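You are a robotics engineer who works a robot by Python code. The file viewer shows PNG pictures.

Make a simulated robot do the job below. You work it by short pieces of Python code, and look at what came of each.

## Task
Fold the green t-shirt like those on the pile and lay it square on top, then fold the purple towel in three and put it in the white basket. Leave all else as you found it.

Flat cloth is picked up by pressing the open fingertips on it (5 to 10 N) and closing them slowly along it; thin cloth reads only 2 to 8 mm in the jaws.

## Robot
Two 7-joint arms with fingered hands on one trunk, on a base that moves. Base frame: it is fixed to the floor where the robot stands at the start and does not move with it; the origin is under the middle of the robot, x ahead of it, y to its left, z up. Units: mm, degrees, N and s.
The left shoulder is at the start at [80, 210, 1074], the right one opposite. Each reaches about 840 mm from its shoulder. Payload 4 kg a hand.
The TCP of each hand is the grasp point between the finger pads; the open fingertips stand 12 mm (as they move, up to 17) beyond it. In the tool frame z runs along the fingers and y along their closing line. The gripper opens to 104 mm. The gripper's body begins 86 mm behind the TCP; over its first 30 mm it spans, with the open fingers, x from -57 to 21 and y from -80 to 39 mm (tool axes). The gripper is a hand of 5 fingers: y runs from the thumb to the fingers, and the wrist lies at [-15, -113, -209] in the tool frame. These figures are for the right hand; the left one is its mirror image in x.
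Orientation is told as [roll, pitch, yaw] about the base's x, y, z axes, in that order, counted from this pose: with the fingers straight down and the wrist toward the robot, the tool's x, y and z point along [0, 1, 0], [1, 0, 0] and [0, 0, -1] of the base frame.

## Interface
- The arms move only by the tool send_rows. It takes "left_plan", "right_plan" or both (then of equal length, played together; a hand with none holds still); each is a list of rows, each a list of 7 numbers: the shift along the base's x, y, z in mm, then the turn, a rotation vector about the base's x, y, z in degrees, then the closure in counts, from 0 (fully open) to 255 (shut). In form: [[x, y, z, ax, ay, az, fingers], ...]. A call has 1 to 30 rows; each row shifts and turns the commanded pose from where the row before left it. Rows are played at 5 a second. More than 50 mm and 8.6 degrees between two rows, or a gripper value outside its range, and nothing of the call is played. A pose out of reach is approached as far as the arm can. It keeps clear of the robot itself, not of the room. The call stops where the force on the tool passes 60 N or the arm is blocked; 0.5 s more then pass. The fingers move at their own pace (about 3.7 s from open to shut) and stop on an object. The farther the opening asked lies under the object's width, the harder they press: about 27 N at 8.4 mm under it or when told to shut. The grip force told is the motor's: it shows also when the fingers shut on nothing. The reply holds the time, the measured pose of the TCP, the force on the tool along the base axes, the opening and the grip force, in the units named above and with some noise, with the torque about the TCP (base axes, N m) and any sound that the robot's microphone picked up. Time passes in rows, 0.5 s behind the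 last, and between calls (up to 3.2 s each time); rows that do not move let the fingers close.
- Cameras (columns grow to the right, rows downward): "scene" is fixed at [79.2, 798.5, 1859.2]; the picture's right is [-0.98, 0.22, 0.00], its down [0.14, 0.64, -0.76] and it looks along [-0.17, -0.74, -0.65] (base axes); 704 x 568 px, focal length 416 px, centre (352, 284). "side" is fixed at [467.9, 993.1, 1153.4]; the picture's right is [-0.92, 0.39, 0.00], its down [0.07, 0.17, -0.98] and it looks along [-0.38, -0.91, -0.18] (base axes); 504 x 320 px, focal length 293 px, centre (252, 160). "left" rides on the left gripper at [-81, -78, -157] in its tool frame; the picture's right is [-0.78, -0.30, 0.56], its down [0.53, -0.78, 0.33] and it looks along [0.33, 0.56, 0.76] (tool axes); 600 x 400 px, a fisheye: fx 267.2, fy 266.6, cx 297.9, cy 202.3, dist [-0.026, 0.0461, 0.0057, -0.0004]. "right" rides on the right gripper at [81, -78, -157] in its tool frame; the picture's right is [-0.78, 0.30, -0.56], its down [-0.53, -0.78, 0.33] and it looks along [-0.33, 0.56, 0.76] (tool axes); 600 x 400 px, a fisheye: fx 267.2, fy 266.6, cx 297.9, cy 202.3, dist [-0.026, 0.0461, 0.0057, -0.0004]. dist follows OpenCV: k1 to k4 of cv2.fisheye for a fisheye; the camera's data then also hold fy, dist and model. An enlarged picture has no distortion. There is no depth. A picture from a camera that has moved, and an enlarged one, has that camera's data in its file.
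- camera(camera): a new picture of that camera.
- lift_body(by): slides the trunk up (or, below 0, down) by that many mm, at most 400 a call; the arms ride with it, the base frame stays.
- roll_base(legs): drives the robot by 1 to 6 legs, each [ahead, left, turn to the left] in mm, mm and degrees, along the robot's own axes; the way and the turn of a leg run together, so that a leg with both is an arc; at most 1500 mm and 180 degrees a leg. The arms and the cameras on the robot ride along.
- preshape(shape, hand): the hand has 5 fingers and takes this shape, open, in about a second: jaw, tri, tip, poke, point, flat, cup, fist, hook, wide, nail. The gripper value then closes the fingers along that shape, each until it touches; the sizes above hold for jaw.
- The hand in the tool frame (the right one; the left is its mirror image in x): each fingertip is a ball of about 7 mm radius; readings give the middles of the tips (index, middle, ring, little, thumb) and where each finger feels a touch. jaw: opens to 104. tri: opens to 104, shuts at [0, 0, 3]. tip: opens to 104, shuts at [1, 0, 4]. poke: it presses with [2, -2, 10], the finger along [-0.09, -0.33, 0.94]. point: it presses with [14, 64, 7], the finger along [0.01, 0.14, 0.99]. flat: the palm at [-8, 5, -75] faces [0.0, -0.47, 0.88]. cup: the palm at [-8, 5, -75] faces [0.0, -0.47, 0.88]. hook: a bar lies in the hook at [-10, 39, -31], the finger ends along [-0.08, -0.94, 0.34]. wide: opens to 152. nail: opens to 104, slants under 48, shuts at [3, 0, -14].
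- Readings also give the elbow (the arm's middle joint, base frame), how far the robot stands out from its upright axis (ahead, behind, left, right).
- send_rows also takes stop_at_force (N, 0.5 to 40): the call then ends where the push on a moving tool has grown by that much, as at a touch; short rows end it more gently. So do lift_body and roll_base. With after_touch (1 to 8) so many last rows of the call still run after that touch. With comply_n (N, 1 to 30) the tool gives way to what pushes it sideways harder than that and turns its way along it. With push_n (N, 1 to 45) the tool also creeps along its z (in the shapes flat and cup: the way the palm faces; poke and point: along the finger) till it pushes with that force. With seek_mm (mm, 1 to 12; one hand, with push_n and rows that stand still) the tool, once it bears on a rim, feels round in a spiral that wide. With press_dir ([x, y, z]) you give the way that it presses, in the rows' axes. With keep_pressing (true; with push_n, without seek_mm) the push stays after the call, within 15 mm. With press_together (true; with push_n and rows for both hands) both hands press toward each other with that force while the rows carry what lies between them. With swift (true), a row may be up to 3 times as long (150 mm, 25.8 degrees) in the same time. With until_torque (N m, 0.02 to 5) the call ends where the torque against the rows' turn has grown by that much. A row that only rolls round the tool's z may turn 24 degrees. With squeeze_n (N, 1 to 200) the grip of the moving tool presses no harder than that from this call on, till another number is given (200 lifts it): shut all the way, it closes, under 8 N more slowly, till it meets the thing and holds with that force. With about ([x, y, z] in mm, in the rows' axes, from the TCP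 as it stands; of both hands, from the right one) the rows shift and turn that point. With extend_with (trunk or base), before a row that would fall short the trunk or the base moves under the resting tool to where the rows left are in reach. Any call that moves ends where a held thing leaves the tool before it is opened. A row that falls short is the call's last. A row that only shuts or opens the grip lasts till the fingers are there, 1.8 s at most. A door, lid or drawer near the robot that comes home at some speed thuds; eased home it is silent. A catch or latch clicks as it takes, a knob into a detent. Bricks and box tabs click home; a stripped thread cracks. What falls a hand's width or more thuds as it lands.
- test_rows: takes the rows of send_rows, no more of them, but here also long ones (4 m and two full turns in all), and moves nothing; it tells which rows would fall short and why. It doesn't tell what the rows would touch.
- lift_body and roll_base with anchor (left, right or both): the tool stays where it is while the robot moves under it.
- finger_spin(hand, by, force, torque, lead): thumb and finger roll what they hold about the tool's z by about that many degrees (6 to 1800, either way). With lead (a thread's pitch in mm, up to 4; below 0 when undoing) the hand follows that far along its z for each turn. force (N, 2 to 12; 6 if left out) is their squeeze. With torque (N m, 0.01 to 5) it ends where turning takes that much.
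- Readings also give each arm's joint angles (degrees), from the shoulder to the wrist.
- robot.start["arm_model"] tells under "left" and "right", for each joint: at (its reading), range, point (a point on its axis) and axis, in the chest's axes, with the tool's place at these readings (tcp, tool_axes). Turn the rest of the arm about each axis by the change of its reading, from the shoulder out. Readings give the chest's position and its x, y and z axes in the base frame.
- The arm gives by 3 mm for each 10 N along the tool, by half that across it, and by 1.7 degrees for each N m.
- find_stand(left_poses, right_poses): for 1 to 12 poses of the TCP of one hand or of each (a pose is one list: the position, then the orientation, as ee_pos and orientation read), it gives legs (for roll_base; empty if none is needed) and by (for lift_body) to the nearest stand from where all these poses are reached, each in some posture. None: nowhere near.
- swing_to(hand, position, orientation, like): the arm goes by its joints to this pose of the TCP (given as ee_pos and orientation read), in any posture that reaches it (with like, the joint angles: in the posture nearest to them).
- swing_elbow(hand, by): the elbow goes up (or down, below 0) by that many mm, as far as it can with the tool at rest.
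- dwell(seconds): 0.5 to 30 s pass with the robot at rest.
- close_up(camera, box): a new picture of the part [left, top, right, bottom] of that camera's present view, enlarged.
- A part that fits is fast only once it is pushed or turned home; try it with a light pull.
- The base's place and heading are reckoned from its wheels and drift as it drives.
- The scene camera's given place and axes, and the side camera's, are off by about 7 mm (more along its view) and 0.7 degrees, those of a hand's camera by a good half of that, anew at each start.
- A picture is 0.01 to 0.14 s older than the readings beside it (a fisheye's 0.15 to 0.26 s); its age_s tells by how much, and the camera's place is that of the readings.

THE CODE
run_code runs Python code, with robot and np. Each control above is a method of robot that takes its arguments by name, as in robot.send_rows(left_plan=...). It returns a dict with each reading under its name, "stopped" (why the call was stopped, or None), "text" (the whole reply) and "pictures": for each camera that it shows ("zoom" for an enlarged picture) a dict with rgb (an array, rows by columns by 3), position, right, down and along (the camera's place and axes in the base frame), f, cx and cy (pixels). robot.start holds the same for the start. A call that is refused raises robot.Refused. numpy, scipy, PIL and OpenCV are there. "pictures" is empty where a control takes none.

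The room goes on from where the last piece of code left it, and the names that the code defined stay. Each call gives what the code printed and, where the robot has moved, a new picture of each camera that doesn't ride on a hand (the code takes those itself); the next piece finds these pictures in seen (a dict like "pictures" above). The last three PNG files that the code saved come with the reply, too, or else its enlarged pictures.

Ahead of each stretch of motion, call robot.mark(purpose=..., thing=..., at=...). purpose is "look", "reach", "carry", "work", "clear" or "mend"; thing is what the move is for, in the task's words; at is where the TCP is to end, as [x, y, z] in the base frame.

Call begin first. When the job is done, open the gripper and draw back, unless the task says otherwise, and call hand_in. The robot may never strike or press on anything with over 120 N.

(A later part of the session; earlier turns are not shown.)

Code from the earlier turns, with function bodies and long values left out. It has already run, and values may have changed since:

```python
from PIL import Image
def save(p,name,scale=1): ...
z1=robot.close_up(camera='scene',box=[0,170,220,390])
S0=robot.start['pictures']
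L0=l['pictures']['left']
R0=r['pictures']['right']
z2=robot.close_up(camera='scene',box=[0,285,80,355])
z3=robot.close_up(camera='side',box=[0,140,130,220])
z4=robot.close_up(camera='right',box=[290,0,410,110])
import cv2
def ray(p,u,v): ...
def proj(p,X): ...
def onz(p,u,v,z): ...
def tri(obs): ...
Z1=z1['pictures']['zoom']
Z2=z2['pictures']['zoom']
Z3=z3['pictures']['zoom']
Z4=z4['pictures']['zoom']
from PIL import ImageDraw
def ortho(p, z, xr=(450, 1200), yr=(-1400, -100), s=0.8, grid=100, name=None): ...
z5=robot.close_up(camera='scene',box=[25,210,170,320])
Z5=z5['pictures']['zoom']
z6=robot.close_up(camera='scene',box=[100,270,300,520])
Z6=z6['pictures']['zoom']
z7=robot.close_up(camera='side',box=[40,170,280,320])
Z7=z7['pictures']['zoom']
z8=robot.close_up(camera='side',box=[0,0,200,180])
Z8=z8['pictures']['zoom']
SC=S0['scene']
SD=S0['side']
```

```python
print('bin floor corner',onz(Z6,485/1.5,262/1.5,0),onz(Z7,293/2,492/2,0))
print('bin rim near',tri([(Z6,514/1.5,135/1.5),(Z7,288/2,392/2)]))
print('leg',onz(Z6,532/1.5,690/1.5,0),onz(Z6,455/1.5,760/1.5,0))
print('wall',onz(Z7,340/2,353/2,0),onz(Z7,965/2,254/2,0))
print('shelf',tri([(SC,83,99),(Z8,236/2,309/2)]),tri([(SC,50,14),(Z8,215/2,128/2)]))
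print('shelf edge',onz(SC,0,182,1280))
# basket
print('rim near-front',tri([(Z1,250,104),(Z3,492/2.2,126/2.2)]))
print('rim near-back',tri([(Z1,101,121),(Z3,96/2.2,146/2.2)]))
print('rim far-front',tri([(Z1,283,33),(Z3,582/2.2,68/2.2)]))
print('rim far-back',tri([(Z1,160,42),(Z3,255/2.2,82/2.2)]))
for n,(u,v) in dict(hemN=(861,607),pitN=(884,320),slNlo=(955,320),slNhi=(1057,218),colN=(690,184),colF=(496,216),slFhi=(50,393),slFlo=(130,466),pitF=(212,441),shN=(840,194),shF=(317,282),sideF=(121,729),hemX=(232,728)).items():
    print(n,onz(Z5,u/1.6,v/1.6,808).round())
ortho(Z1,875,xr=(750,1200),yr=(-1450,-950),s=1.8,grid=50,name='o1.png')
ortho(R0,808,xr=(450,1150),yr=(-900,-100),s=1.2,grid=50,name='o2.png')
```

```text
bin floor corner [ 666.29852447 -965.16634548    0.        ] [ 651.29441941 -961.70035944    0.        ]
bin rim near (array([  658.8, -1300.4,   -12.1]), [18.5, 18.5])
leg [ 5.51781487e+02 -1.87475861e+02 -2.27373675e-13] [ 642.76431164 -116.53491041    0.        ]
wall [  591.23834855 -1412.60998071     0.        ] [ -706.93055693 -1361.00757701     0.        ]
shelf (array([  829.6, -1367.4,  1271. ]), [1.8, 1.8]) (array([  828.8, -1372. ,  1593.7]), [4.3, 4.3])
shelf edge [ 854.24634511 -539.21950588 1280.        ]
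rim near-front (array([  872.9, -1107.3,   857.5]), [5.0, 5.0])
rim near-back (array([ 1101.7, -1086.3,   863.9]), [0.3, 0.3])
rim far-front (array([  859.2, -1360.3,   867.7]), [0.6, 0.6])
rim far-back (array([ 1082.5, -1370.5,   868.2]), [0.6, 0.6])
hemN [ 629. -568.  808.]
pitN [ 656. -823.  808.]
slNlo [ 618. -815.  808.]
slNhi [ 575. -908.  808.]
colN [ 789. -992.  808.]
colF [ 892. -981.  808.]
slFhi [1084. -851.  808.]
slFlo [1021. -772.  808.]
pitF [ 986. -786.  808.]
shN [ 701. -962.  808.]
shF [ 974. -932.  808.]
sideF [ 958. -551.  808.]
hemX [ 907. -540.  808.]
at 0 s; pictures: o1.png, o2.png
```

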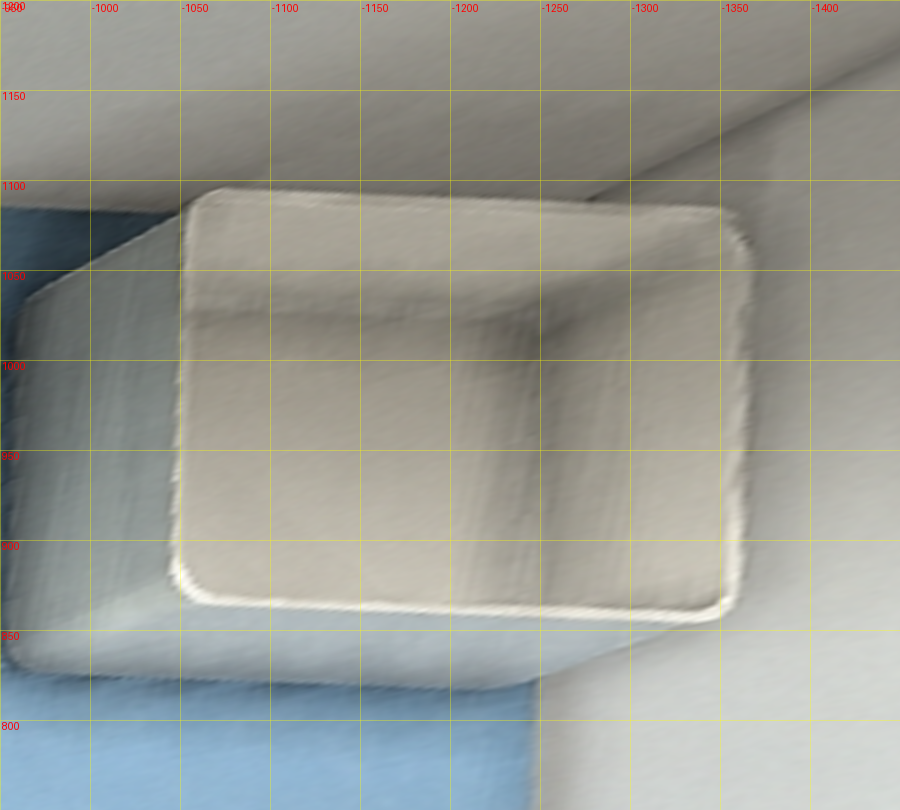

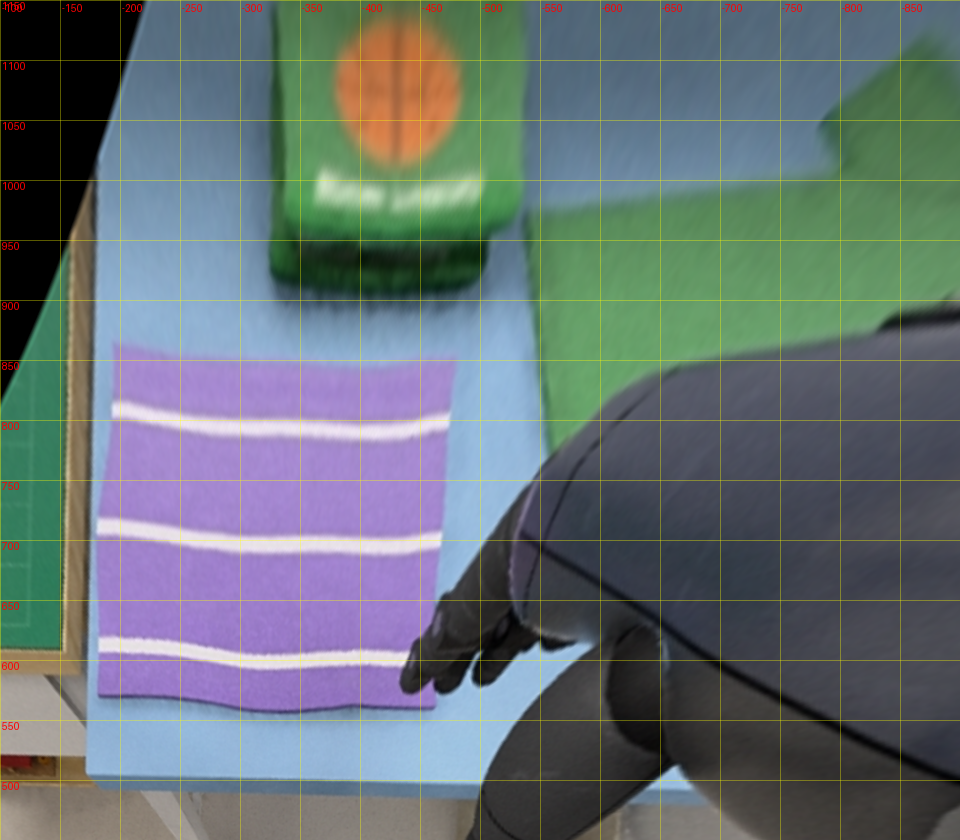

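```python
from scipy.spatial.transform import Rotation as Rot
from scipy.optimize import least_squares
AM=robot.start['arm_model']
R_0=np.array([[0,1,0],[1,0,0],[0,0,-1.]]).T
def Rori(o): return Rot.from_euler('xyz',o,degrees=True).as_matrix()@R_0
def ori(R): return Rot.from_matrix(R@R_0.T).as_euler('xyz',degrees=True)
def fk(h,q):
    m=AM[h];R=np.eye(3);t=np.zeros(3);pts=[]
    for i in range(7):
        p=np.array(m['point'][i]);a=np.array(m['axis'][i]);a=a/np.linalg.norm(a)
        pts.append(R@p+t)
        Ri=Rot.from_rotvec(a*np.radians(q[i]-m['at'][i])).as_matrix()
        t=R@(p-Ri@p)+t;R=R@Ri
    return R@np.array(m['tcp'])+t,R@np.array(m['tool_axes']).T,np.array(pts)
def ik(h,pos,R,base,q0=None,w=0.02):
    # base=(x,y,heading,chest z)
    Rb=Rot.from_euler('z',base[2],degrees=True).as_matrix();c=np.array([base[0],base[1],base[3]])
    p=Rb.T@(np.array(pos)-c);Rt=Rb.T@R
    rg=np.array(AM[h]['range']);q0=np.array(AM[h]['at'] if q0 is None else q0)
    q0=np.clip(q0,rg[:,0]+3.1,rg[:,1]-3.1)
    def f(q):
        P,Rq,_=fk(h,q)
        return np.r_[P-p,5*np.degrees(Rot.from_matrix(Rq@Rt.T).as_rotvec()),w*(q-q0)]
    s=least_squares(f,q0,bounds=(rg[:,0]+3,rg[:,1]-3),max_nfev=60)
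    P,Rq,pts=fk(h,s.x)
    return s.x,np.linalg.norm(s.fun[:6]),pts@Rb.T+c
ang=6.2
uh=np.array([np.sin(np.radians(ang)),-np.cos(np.radians(ang)),0]);vh=np.array([np.cos(np.radians(ang)),np.sin(np.radians(ang)),0])
O=np.array([792.5,-551,0])
def SP(u,v,z): return O+u*uh+v*vh+np.array([0,0,z])
def UV(X): d=np.array(X)[:2]-O[:2]; return np.array([d@uh[:2],d@vh[:2]]).round()
for n,(u,v) in dict(hemN=(861,607),pitN=(884,320),slNlo=(955,320),slNhi=(1057,218),colN=(690,184),colF=(496,216),slFhi=(50,393),slFlo=(130,466),pitF=(212,441),shN=(840,194),shF=(317,282),sideF=(121,729),hemX=(232,728)).items():
    print(n,UV(onz(Z5,u/1.6,v/1.6,808)),end='; ')
print()
poses={'left':[(SP(40,-125,815),[0,0,ang]),(SP(40,-30,835),[0,35,ang]),(SP(45,125,815),[0,0,ang]),(SP(45,30,835),[0,-35,ang])],
'right':[(SP(305,-205,815),[0,0,ang]),(SP(305,-87,930),[0,15,ang]),(SP(305,50,835),[0,35,ang]),(SP(305,205,815),[0,0,ang]),(SP(305,-50,835),[0,-35,ang])]}
for base in [(150,-740,0,1074),(220,-740,0,1074),(290,-740,0,1074),(220,-760,6,1150),(290,-760,6,1150),(290,-760,6,1220)]:
    print(base)
    for h in poses:
        q=None
        for p,o in poses[h]:
            q,e,pts=ik(h,p,Rori(o),base,q)
            print('  ',h,p.round(),o,'err',round(e,1),q.round(),'elbow',pts[3].round())
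```

```text
hemN [  -1. -165.]; pitN [ 256. -165.]; slNlo [ 243. -202.]; slNhi [ 331. -255.]; colN [438. -51.]; colF [438.  52.]; slFhi [329. 257.]; slFlo [244. 203.]; pitF [254. 167.]; shN [ 399. -135.]; shF [398. 139.]; sideF [ 18. 165.]; hemX [  2. 115.]; 
(150, -740, 0, 1074)
   left [ 673. -604.  815.] [0, 0, 6.2] err 0.0 [-54.  45.  57. 103. -35. -86. -13.] elbow [ 333. -703.  853.]
   left [ 767. -594.  835.] [0, 35, 6.2] err 0.0 [-17.  79.  49.  31. -49. -98.  -1.] elbow [ 503. -626. 1005.]
   left [ 922. -582.  815.] [0, 0, 6.2] err 0.0 [-12.  78.  46.  20. -48. -55.   5.] elbow [ 509. -604.  998.]
   left [ 827. -592.  835.] [0, -35, 6.2] err 0.0 [-37.  33.  38.  85. -24. -39.   3.] elbow [ 343. -628.  815.]
   right [ 622. -876.  815.] [0, 0, 6.2] err 0.0 [ 45.  47. -71. 115.  27. -92.  38.] elbow [  365. -1113.   864.]
   right [ 739. -864.  930.] [0, 15, 6.2] err 0.0 [  19.   78.  -51.   70.   51. -101.   28.] elbow [  498. -1058.  1003.]
   right [ 875. -849.  835.] [0, 35, 6.2] err 64.4 [ -5.  88. -56.   5.  56. -81.   4.] elbow [ 528. -937. 1055.]
   right [1029. -832.  815.] [0, 0, 6.2] err 83.7 [ -5.  83. -65.   5.  60. -40.   6.] elbow [ 525. -939. 1030.]
   right [ 776. -860.  835.] [0, -35, 6.2] err 0.0 [ 30.  28. -51.  97.  -5. -47.  27.] elbow [  332. -1027.   804.]
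(220, -740, 0, 1074)
   left [ 673. -604.  815.] [0, 0, 6.2] err 0.0 [-66.  36.  62. 118. -34. -92. -10.] elbow [ 350. -689.  826.]
   left [ 767. -594.  835.] [0, 35, 6.2] err 0.0 [ -29.   69.   51.   61.  -50. -108.  -11.] elbow [ 532. -675.  957.]
   left [ 922. -582.  815.] [0, 0, 6.2] err 0.0 [-26.  65.  49.  55. -41. -67.  -8.] elbow [ 531. -660.  938.]
   left [ 827. -592.  835.] [0, -35, 6.2] err 0.0 [-50.  23.  47. 101. -24. -44.   5.] elbow [ 353. -618.  792.]
   right [ 622. -876.  815.] [0, 0, 6.2] err 0.0 [ 54.  40. -80. 129.  22. -98.  40.] elbow [  394. -1113.   842.]
   right [ 739. -864.  930.] [0, 15, 6.2] err 0.0 [  25.   74.  -51.   88.   52. -109.   37.] elbow [  550. -1081.   978.]
   right [ 875. -849.  835.] [0, 35, 6.2] err 11.1 [ -6.  88. -53.   5.  53. -88.   4.] elbow [ 597. -932. 1053.]
   right [1029. -832.  815.] [0, 0, 6.2] err 25.5 [ -6.  83. -56.   5.  52. -46.   6.] elbow [ 595. -933. 1029.]
   right [ 776. -860.  835.] [0, -35, 6.2] err 0.0 [ 22.  10. -36. 112.  -7. -49.  12.] elbow [ 326. -972.  776.]
(290, -740, 0, 1074)
   left [ 673. -604.  815.] [0, 0, 6.2] err 0.0 [-82.  24.  68. 131. -31. -99.  -2.] elbow [ 367. -643.  796.]
   left [ 767. -594.  835.] [0, 35, 6.2] err 0.0 [ -41.   65.   59.   82.  -58. -112.  -21.] elbow [ 561. -716.  941.]
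   left [ 922. -582.  815.] [0, 0, 6.2] err 0.0 [-39.  60.  59.  77. -42. -73. -16.] elbow [ 555. -703.  916.]
   left [ 827. -592.  835.] [0, -35, 6.2] err 0.0 [-63.   8.  50. 115. -27. -50.  18.] elbow [ 367. -560.  775.]
   right [ 622. -876.  815.] [0, 0, 6.2] err 0.0 [  66.   37.  -96.  142.   16. -103.   45.] elbow [  425. -1123.   837.]
   right [ 739. -864.  930.] [0, 15, 6.2] err 0.0 [  32.   75.  -57.  105.   62. -112.   49.] elbow [  602. -1115.   987.]
   right [ 875. -849.  835.] [0, 35, 6.2] err 0.0 [ 10.  79. -62.  43.  61. -99.  22.] elbow [  653. -1015.  1008.]
   right [1029. -832.  815.] [0, 0, 6.2] err 0.0 [  7.  77. -64.  35.  48. -58.  22.] elbow [  654. -1000.   997.]
   right [ 776. -860.  835.] [0, -35, 6.2] err 0.0 [ 24.  -7. -36. 124.  -9. -47.   4.] elbow [ 316. -938.  779.]
(220, -760, 6, 1150)
   left [ 673. -604.  815.] [0, 0, 6.2] err 0.0 [-71.  22.  64. 109. -22. -81.  -1.] elbow [ 304. -644.  869.]
   left [ 767. -594.  835.] [0, 35, 6.2] err 0.0 [-29.  63.  48.  51. -42. -98.  -7.] elbow [ 511. -656. 1003.]
   left [ 922. -582.  815.] [0, 0, 6.2] err 0.0 [-25.  62.  46.  41. -37. -56.  -3.] elbow [ 514. -639.  996.]
   left [ 827. -592.  835.] [0, -35, 6.2] err 0.0 [-48.  18.  41.  88. -24. -31.  13.] elbow [ 324. -603.  860.]
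   right [ 622. -876.  815.] [0, 0, 6.2] err 0.0 [ 49. -10. -54. 126.  -9. -83.   0.] elbow [ 262. -928.  857.]
   right [ 739. -864.  930.] [0, 15, 6.2] err 0.0 [  23.   52.  -41.   95.   29. -112.   28.] elbow [  532. -1040.   954.]
   right [ 875. -849.  835.] [0, 35, 6.2] err 0.2 [ -2.  80. -35.   5.  35. -82.   5.] elbow [ 611. -929. 1084.]
   right [1029. -832.  815.] [0, 0, 6.2] err 19.1 [ -2.  76. -39.   5.  34. -41.   7.] elbow [ 605. -932. 1062.]
   right [ 776. -860.  835.] [0, -35, 6.2] err 0.0 [ 15.  -3. -22. 106. -13. -32.  12.] elbow [ 286. -962.  852.]
(290, -760, 6, 1150)
   left [ 673. -604.  815.] [0, 0, 6.2] err 0.0 [-61.  -1.  39. 122. -13. -87.  19.] elbow [ 323. -531.  850.]
   left [ 767. -594.  835.] [0, 35, 6.2] err 0.0 [ -29.   47.   32.   74.  -25. -112.   -4.] elbow [ 532. -634.  933.]
   left [ 922. -582.  815.] [0, 0, 6.2] err 0.0 [-27.  45.  30.  66. -21. -69.  -1.] elbow [ 527. -623.  925.]
   left [ 827. -592.  835.] [0, -35, 6.2] err 0.0 [-39.   2.  21. 102. -30. -37.  30.] elbow [ 334. -542.  850.]
   right [ 622. -876.  815.] [0, 0, 6.2] err 0.0 [  85.   45. -131.  137.    1.  -84.   61.] elbow [  416. -1179.   948.]
   right [ 739. -864.  930.] [0, 15, 6.2] err 0.0 [ 45.  72. -74. 111.  58. -99.  57.] elbow [  598. -1151.  1053.]
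   right [ 875. -849.  835.] [0, 35, 6.2] err 0.0 [ 19.  73. -73.  49.  65. -89.  27.] elbow [  663. -1041.  1057.]
   right [1029. -832.  815.] [0, 0, 6.2] err 0.0 [ 15.  71. -75.  39.  49. -50.  30.] elbow [  665. -1020.  1048.]
   right [ 776. -860.  835.] [0, -35, 6.2] err 0.0 [  67.   54. -130.  117.  -36.  -66.   95.] elbow [  496. -1187.   986.]
(290, -760, 6, 1220)
   left [ 673. -604.  815.] [0, 0, 6.2] err 0.0 [-56. -10.  30. 114. -12. -72.  28.] elbow [ 294. -496.  927.]
   left [ 767. -594.  835.] [0, 35, 6.2] err 0.0 [ -26.   39.   27.   69.  -17. -103.    0.] elbow [ 509. -611.  978.]
   left [ 922. -582.  815.] [0, 0, 6.2] err 0.0 [-24.  39.  25.  59. -17. -58.   3.] elbow [ 511. -603.  977.]
   left [ 827. -592.  835.] [0, -35, 6.2] err 0.0 [-33.  -1.  14.  91. -44. -26.  48.] elbow [ 321. -535.  920.]
   right [ 622. -876.  815.] [0, 0, 6.2] err 0.0 [ 36. -38. -31. 126. -10. -56. -14.] elbow [ 213. -868.  994.]
   right [ 739. -864.  930.] [0, 15, 6.2] err 0.0 [  12.   26.  -24.  110.    6. -112.   15.] elbow [ 502. -979.  943.]
   right [ 875. -849.  835.] [0, 35, 6.2] err 0.0 [  2.  54. -18.  43.  15. -93.  10.] elbow [ 620. -950. 1028.]
   right [1029. -832.  815.] [0, 0, 6.2] err 0.0 [  0.  57. -20.  28.  10. -47.  12.] elbow [ 629. -942. 1041.]
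   right [ 776. -860.  835.] [0, -35, 6.2] err 0.0 [ 18. -20. -21. 104. -18. -14.  12.] elbow [ 268. -942.  946.]
at 0 s; pictures: none, as the robot has not moved
```

```python
def show(r,keys=('ee_pos','orientation','contact_force','opening','grasp_force','joint angles','elbow')):
    print('stopped:',r.get('stopped'),'t',r.get('time'),'base',r.get('robot x, y, heading'),'chest',r.get('chest position'))
    for h in ('left','right'):
        print(' ',h,*[f"{k}={r.get(h+'_'+k)}" for k in keys])
ST=robot.start
robot.mark(purpose='reach',thing='green t-shirt',at=[805,-770,950])
ST=robot.roll_base(legs=[[285,-745,0]]); print(ST['text'])
if not ST['stopped']:
    ST=robot.lift_body(by=125,anchor='both'); show(ST)
def cams(tag=''):
    global LC,RC
    LC=robot.camera(camera='left')['pictures']['left'];RC=robot.camera(camera='right')['pictures']['right']
    save(LC,'l.png',1.6);save(RC,'r.png',1.6)
cams()
```

```text
time: 4.8
left_ee_pos: [795.4, -779.6, 949.3]
left_orientation: [0.1, 0.2, -0.6]
left_contact_force: [-1.4, 1.0, 0.5]
left_wrist_torque: [-0.23, -0.4, -0.11]
left_opening: 103.6
left_grasp_force: 0.1
left_shape: jaw
left_fingertips: [[-5.9, 57.6, 2.7], [11.1, 59.2, 3.6], [28.4, 60.5, 0.1], [43.3, 56.7, -19.8], [0.2, -58.8, 2.0]]
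left_joint angles: [-62.3, 66.8, 40.0, 89.5, -54.8, -97.5, -1.5]
left_elbow: [474.0, -783.0, 942.0]
right_ee_pos: [707.1, -1150.7, 917.8]
right_orientation: [0.1, 0.1, -0.6]
right_contact_force: [1.8, -0.2, 0.4]
right_wrist_torque: [-0.28, 0.34, 0.08]
right_opening: 103.6
right_grasp_force: 0.1
right_shape: jaw
right_fingertips: [[5.5, 58.1, 3.1], [-11.6, 58.7, 3.6], [-27.4, 59.5, -0.2], [-43.2, 56.0, -18.7], [0.9, -58.3, 2.4]]
right_joint angles: [79.8, 60.5, -49.5, 109.2, 61.7, -97.3, 6.4]
right_elbow: [386.0, -1211.0, 915.0]
trunk travel left (down, up): [-449.0, 391.0]
robot x, y, heading: [282.9, -746.5, -0.7]
stands out: [590.0, 270.0, 300.0, 530.0]
chest position: [283.3, -748.5, 1073.8]
chest axes: [[0.9999, -0.0109, -0.0022], [0.0109, 0.9999, 0.0023], [0.0022, -0.0023, 1.0]]
stopped: None t 7.2 base [282.9, -746.6, -0.7] chest [283.1, -748.0, 1198.2]
  left ee_pos=[795.4, -779.2, 949.0] orientation=[0.1, 0.1, -0.6] contact_force=[-1.8, 1.6, 1.1] opening=103.6 grasp_force=0.1 joint angles=[-67.2, 49.0, 48.5, 91.3, -45.2, -84.3, 5.5] elbow=[431.0, -744.0, 992.0]
  right ee_pos=[707.4, -1150.0, 917.3] orientation=[0.1, 0.1, -0.6] contact_force=[3.0, -0.4, -1.4] opening=103.6 grasp_force=0.0 joint angles=[89.2, 40.2, -64.3, 108.4, 46.4, -83.6, -5.8] elbow=[341.0, -1144.0, 964.0]
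at 7 s; pictures: scene, side, l.png, r.png
```

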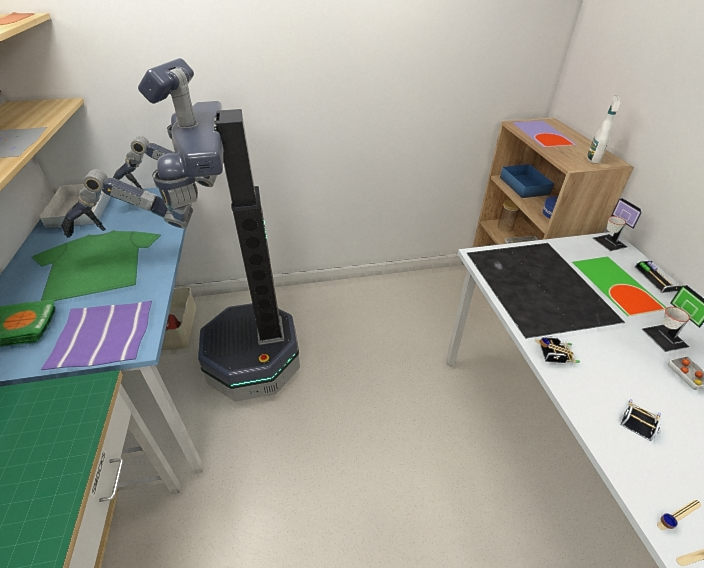

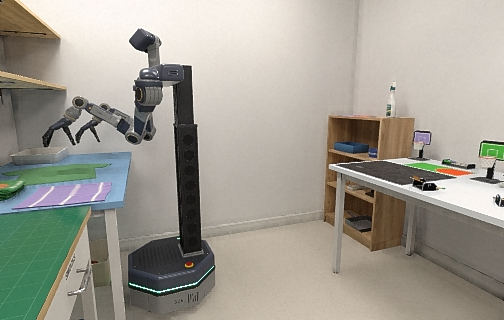

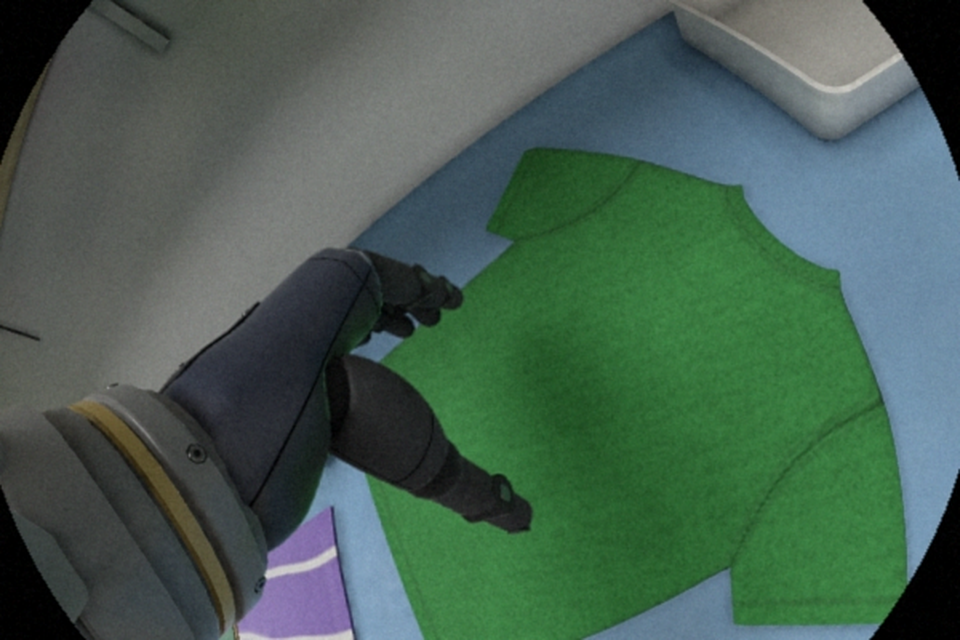

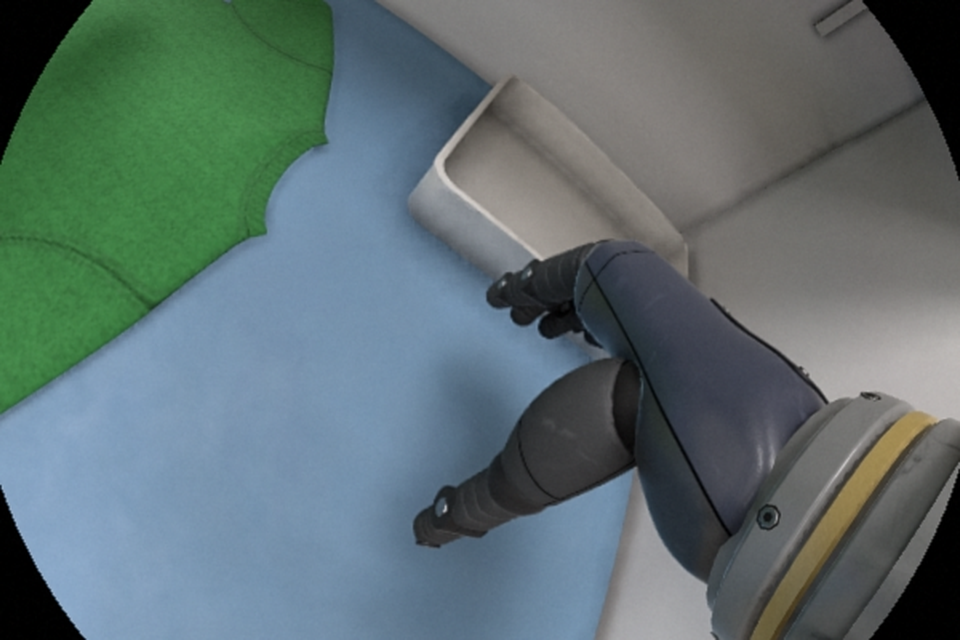

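```python
L1,R1=LC,RC
print('colN',tri([(L1,838/1.6,271/1.6),(R1,266/1.6,234/1.6)]))
print('colF',tri([(L1,742/1.6,186/1.6),(R1,327/1.6,142/1.6)]))
print('shN',tri([(L1,883/1.6,402/1.6),(R1,156/1.6,306/1.6)]))
print('shF',tri([(L1,640/1.6,161/1.6),(R1,333/1.6,72/1.6)]))
for n,(u,v) in dict(pitN=(730,567),slNlo=(735,624),colN=(838,271),colF=(742,186),slFhi=(527,150),slFlo=(487,229),pitF=(514,241),shN=(883,402),shF=(640,161),towel=(332,507)).items():
    X=onz(L1,u/1.6,v/1.6,808);print(n,X.round(),UV(X))
ortho(L1,808,xr=(520,1150),yr=(-1100,-400),s=1.4,grid=50,name='o1.png')
ortho(R1,808,xr=(520,1150),yr=(-1400,-700),s=1.4,grid=50,name='o2.png')
z=robot.close_up(camera='scene',box=[30,290,170,380])['pictures']['zoom'];TW0=z
ortho(z,808,xr=(480,960),yr=(-640,-120),s=1.8,grid=50,name='o3.png')
```

```text
colN (array([  797.5, -1007.9,   789.2]), [1.2, 1.2])
colF (array([ 903.1, -995. ,  797.3]), [0.4, 0.4])
shN (array([ 703.7, -975.2,  788.8]), [0.4, 0.4])
shF (array([ 989.5, -942.8,  798.9]), [1.2, 1.2])
pitN [ 665. -831.  808.] [ 265. -157.]
slNlo [ 629. -819.  808.] [ 249. -192.]
colN [  794. -1000.   808.] [446. -47.]
colF [ 896. -990.  808.] [448.  56.]
slFhi [1088. -861.  808.] [340. 260.]
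slFlo [1026. -780.  808.] [252. 207.]
pitF [ 990. -798.  808.] [267. 170.]
shN [ 705. -968.  808.] [ 405. -132.]
shF [ 980. -940.  808.] [407. 144.]
towel [ 844. -488.  808.] [-57.  58.]
at 7 s; pictures: o1.png, o2.png, o3.png
```

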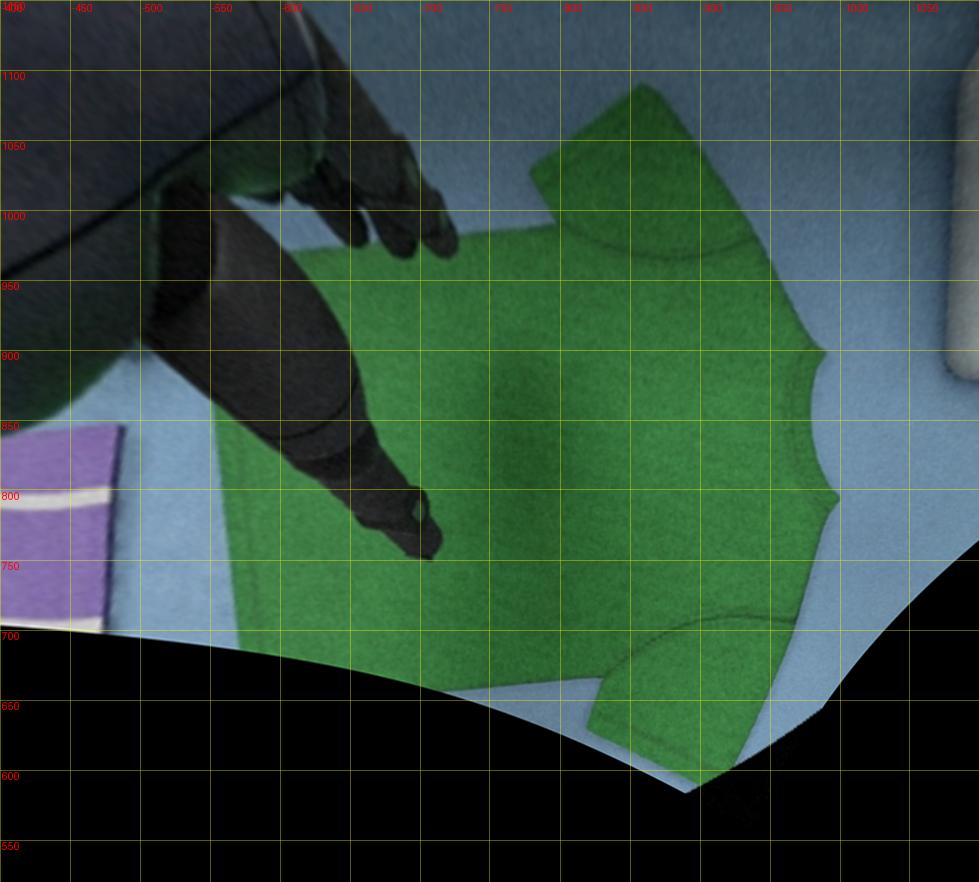

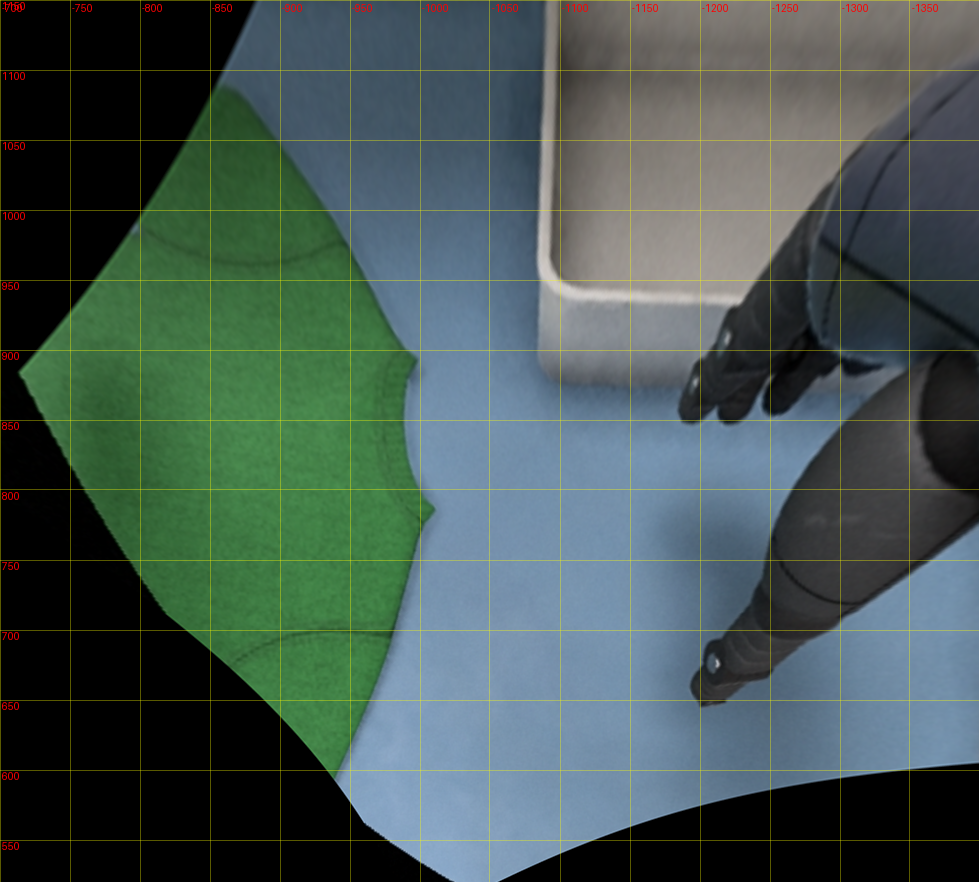

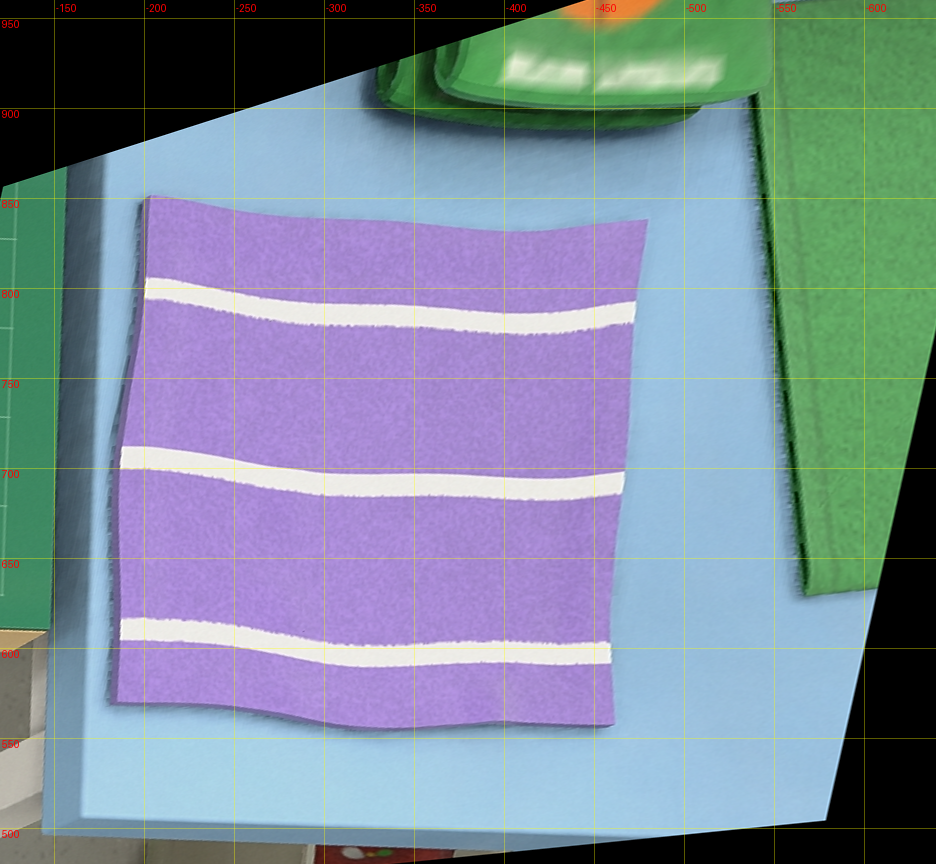

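```python
from scipy.interpolate import PchipInterpolator, CubicSpline
O=np.array([797.5,-560,0])
def cur(h): return np.array(ST[h+'_ee_pos'],float),np.array(ST[h+'_orientation'],float)
GR={'left':0,'right':0}
def mkrows(h,wps,n,ease=True,ts=None):
    # wps: list of (pos,ori,grip); smooth path from the present pose
    p0,o0=cur(h)
    P=np.array([p0]+[np.array(w[0],float) for w in wps]);G=np.array([GR[h]]+[w[2] for w in wps],float)
    R0_=Rori(o0);RV=np.array([np.zeros(3)]+[Rot.from_matrix(Rori(w[1])@R0_.T).as_rotvec() for w in wps])
    if ts is None:
        d=np.linalg.norm(np.diff(P,axis=0),axis=1)+np.degrees(np.linalg.norm(np.diff(RV,axis=0),axis=1))*2+1e-3
        ts=np.r_[0,np.cumsum(d)]/d.sum()
    else: ts=np.r_[0,ts]
    s=np.linspace(0,1,n+1)
    if ease: s=0.5*s+0.5*(3*s**2-2*s**3)
    Ps=PchipInterpolator(ts,P)(s);Rs=Rot.from_rotvec(PchipInterpolator(ts,RV)(s));Gs=np.interp(s,ts,G)
    rows=[]
    for i in range(n):
        dr=np.degrees((Rs[i+1]*Rs[i].inv()).as_rotvec())
        rows.append([float(round(x,2)) for x in np.r_[Ps[i+1]-Ps[i],dr]]+[int(round(Gs[i+1]))])
    return rows
def send(L=None,R=None,quiet=False,**kw):
    global ST
    a={}
    if L is not None: a['left_plan']=L
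    if R is not None: a['right_plan']=R
    ST=robot.send_rows(**a,**kw)
    if L is not None: GR['left']=L[-1][6]
    if R is not None: GR['right']=R[-1][6]
    if not quiet: show(ST)
    return ST
def test(L=None,R=None):
    a={}
    if L is not None: a['left_plan']=L
    if R is not None: a['right_plan']=R
    t=robot.test_rows(**a);print('TEST',t['text']);return t
pl=SP(35,-134,855);pr=SP(308,-208,855)
Lr=mkrows('left',[(pl,[0,0,ang],155)],10);Rr=mkrows('right',[(pr,[0,0,ang],155)],10)
t=test(Lr,Rr);print({k:v for k,v in t.items() if k not in('text','pictures')})
```

```text
TEST every row is in reach
left fingertips at the last pose, as now bent (base frame): [[725.0, -608.0, 853.0], [724.0, -591.0, 852.0], [724.0, -574.0, 856.0], [719.0, -559.0, 875.0], [608.0, -615.0, 854.0]]
right fingertips at the last pose, as now bent (base frame): [[680.0, -876.0, 854.0], [683.0, -893.0, 853.0], [685.0, -910.0, 857.0], [684.0, -925.0, 876.0], [564.0, -895.0, 855.0]]
{'stopped': None, 'every row is in reach': '', 'left fingertips at the last pose, as now bent (base frame)': [[725.0, -608.0, 853.0], [724.0, -591.0, 852.0], [724.0, -574.0, 856.0], [719.0, -559.0, 875.0], [608.0, -615.0, 854.0]], 'right fingertips at the last pose, as now bent (base frame)': [[680.0, -876.0, 854.0], [683.0, -893.0, 853.0], [685.0, -910.0, 857.0], [684.0, -925.0, 876.0], [564.0, -895.0, 855.0]]}
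at 7 s; pictures: scene, side
```

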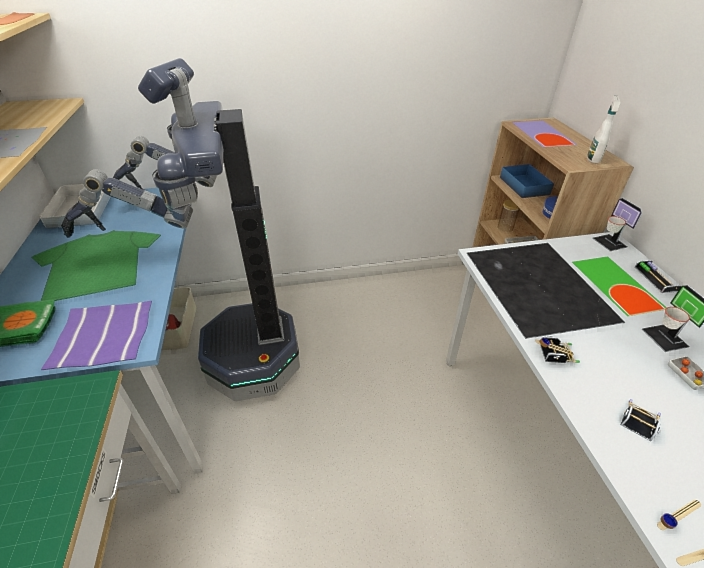

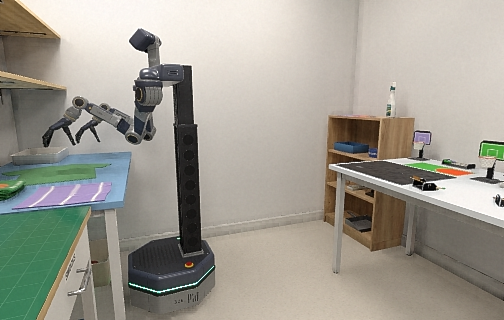

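```python
robot.mark(purpose='reach',thing='green t-shirt, near hem corner and near sleeve',at=list(SP(308,-208,815)))
Lr=mkrows('left',[(SP(35,-134,845),[0,0,ang],155)],11);Rr=mkrows('right',[(SP(308,-208,845),[0,0,ang],155)],11)
send(Lr,Rr)
print(ST['left_fingertips'],ST['right_fingertips'])
cams()
def tips(h):
    p,o=cur(h);return (p+np.array(ST[h+'_fingertips'])@Rori(o).T).round()
print(tips('left'),tips('right'))
def zoom(cam,box,name,scale=1.5):
    z=robot.close_up(camera=cam,box=box)['pictures']['zoom'];save(z,name,scale);return z
zs=zoom('scene',[25,200,175,320],'z.png')
```

```text
stopped: None t 10.8 base [282.9, -746.6, -0.7] chest [282.5, -746.5, 1199.2]
  left ee_pos=[667.2, -608.2, 845.8] orientation=[0.2, 0.1, 6.3] contact_force=[-1.6, -0.4, -1.4] opening=41.9 grasp_force=0.0 joint angles=[-84.4, -15.3, 56.6, 123.9, -9.7, -85.7, 37.1] elbow=[339.0, -449.0, 913.0]
  right ee_pos=[622.2, -888.4, 847.2] orientation=[-0.2, 0.0, 6.1] contact_force=[2.3, -2.2, 0.5] opening=40.4 grasp_force=0.1 joint angles=[86.8, 39.2, -127.6, 131.1, 3.1, -77.8, 48.6] elbow=[352.0, -1157.0, 975.0]
[[-5.8, 26.8, 4.0], [11.9, 27.7, 3.7], [27.4, 27.5, -0.4], [42.8, 29.5, -11.5], [0.1, -27.4, 3.2]] [[6.9, 28.6, 4.2], [-11.0, 28.2, 3.6], [-26.4, 28.1, -0.6], [-43.1, 30.2, -12.3], [0.4, -27.9, 2.7]]
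[[ 694. -611.  842.]
 [ 693. -593.  842.]
 [ 692. -578.  846.]
 [ 692. -562.  857.]
 [ 640. -611.  843.]] [[ 650. -879.  843.]
 [ 651. -896.  844.]
 [ 653. -912.  848.]
 [ 657. -928.  860.]
 [ 594. -891.  844.]]
at 11 s; pictures: scene, side, l.png, r.png, z.png
```

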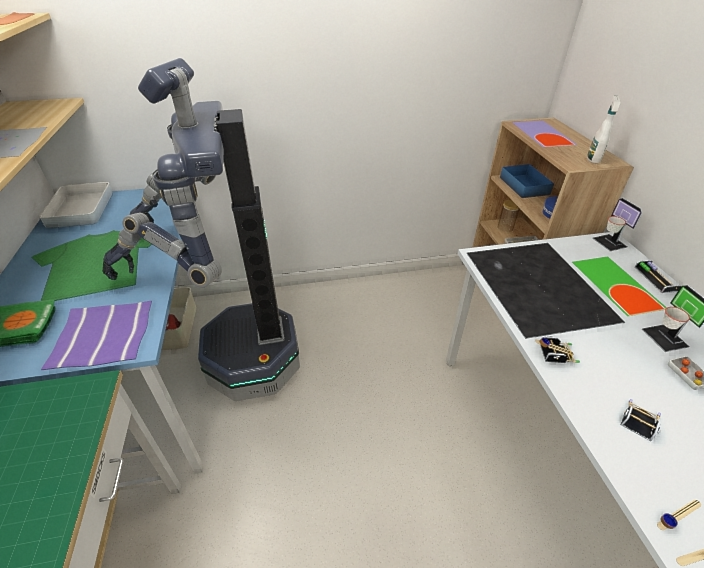

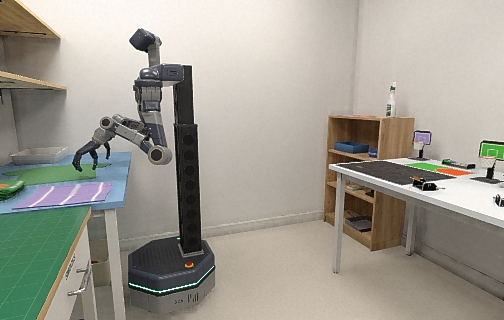

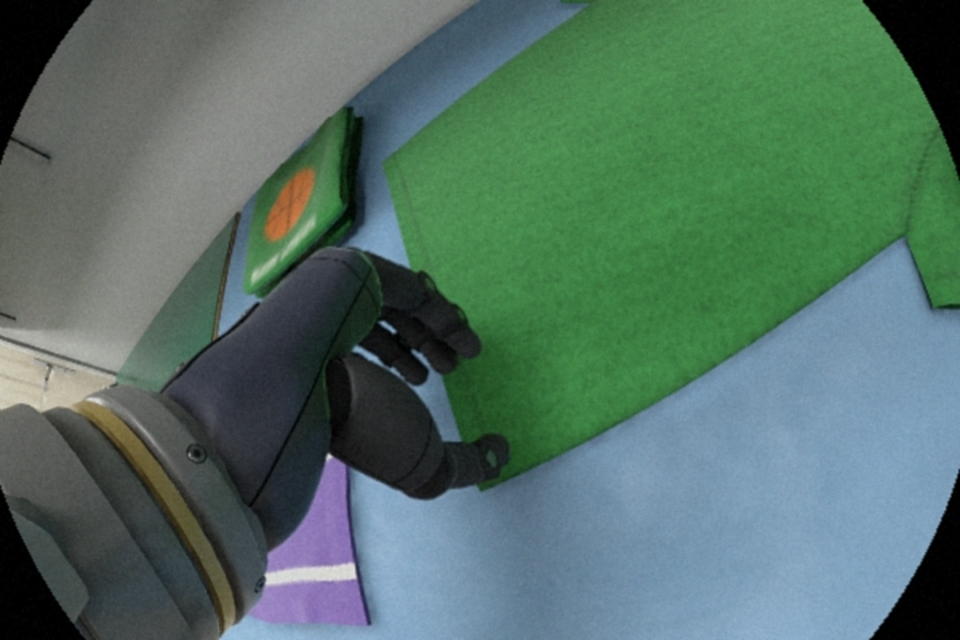

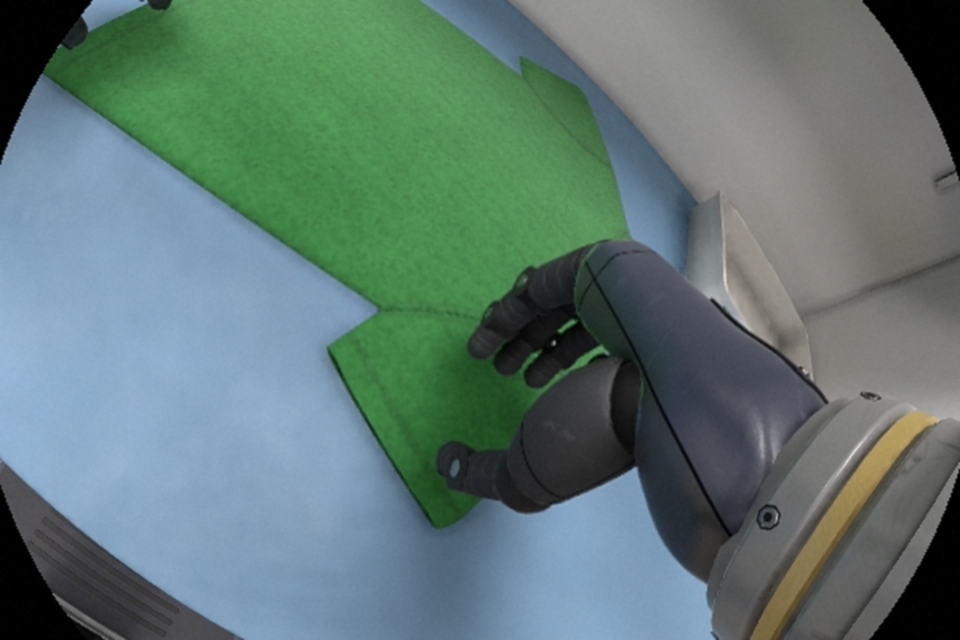

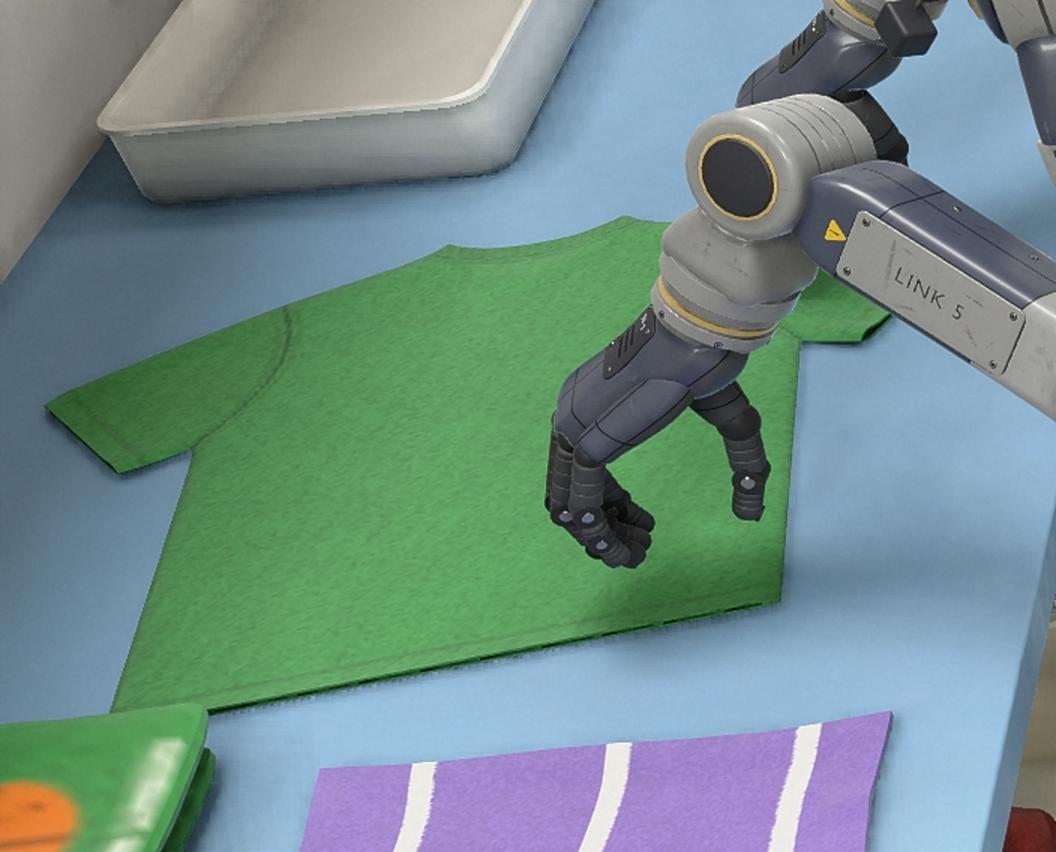

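```python
L2,R2=LC,RC
print('pitN',tri([(L2,905/1.6,237/1.6),(R2,380/1.6,310/1.6),(L1,730/1.6,567/1.6)]))
print('slNlo',tri([(L2,932/1.6,306/1.6),(R2,328/1.6,347/1.6),(L1,735/1.6,624/1.6)]))
print('hemN',tri([(L2,481/1.6,490/1.6),(R2,42/1.6,72/1.6)]))
for zz in (800,805):
  print(zz)
  for n,(c,u,v) in dict(hemN=(L2,481,490),hemF=(L2,384,163),pitN=(L2,905,237),pitNr=(R2,380,310),slNlo=(R2,328,347),slNhi=(R2,437,527)).items():
    X=onz(c,u/1.6,v/1.6,zz);print(n,X.round(),UV(X))
for h,c in(('left',L2),('right',R2)):
    print(h,(proj(c,tips(h))*1.6).round().tolist(),[UV(t).tolist() for t in tips(h)])
zz=zoom('left',[140,50,260,200],'z.png')
PL0=zz
```

```text
pitN (array([ 662.3, -832.7,  792.5]), [0.6, 3.5, 3.1])
slNlo (array([ 624.7, -820.7,  793.9]), [1.4, 4.1, 3.4])
hemN (array([ 638. , -560. ,  786.8]), [2.0, 2.0])
800
hemN [ 637. -569.  800.] [  -8. -160.]
hemF [ 966. -534.  800.] [ -7. 171.]
pitN [ 660. -827.  800.] [ 251. -166.]
pitNr [ 658. -835.  800.] [ 259. -169.]
slNlo [ 621. -824.  800.] [ 244. -204.]
slNhi [ 573. -923.  800.] [ 336. -263.]
805
hemN [ 636. -573.  805.] [  -5. -162.]
hemF [ 957. -538.  805.] [ -4. 161.]
pitN [ 658. -824.  805.] [ 247. -167.]
pitNr [ 655. -835.  805.] [ 258. -172.]
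slNlo [ 619. -824.  805.] [ 243. -206.]
slNhi [ 572. -920.  805.] [ 334. -263.]
left [[478.0, 351.0], [449.0, 367.0], [422.0, 379.0], [385.0, 386.0], [503.0, 457.0]] [[40.0, -108.0], [22.0, -107.0], [7.0, -107.0], [-9.0, -105.0], [34.0, -162.0]]
right [[477.0, 345.0], [504.0, 364.0], [533.0, 377.0], [572.0, 383.0], [449.0, 458.0]] [[301.0, -181.0], [318.0, -182.0], [334.0, -182.0], [351.0, -179.0], [307.0, -238.0]]
at 11 s; pictures: z.png
```

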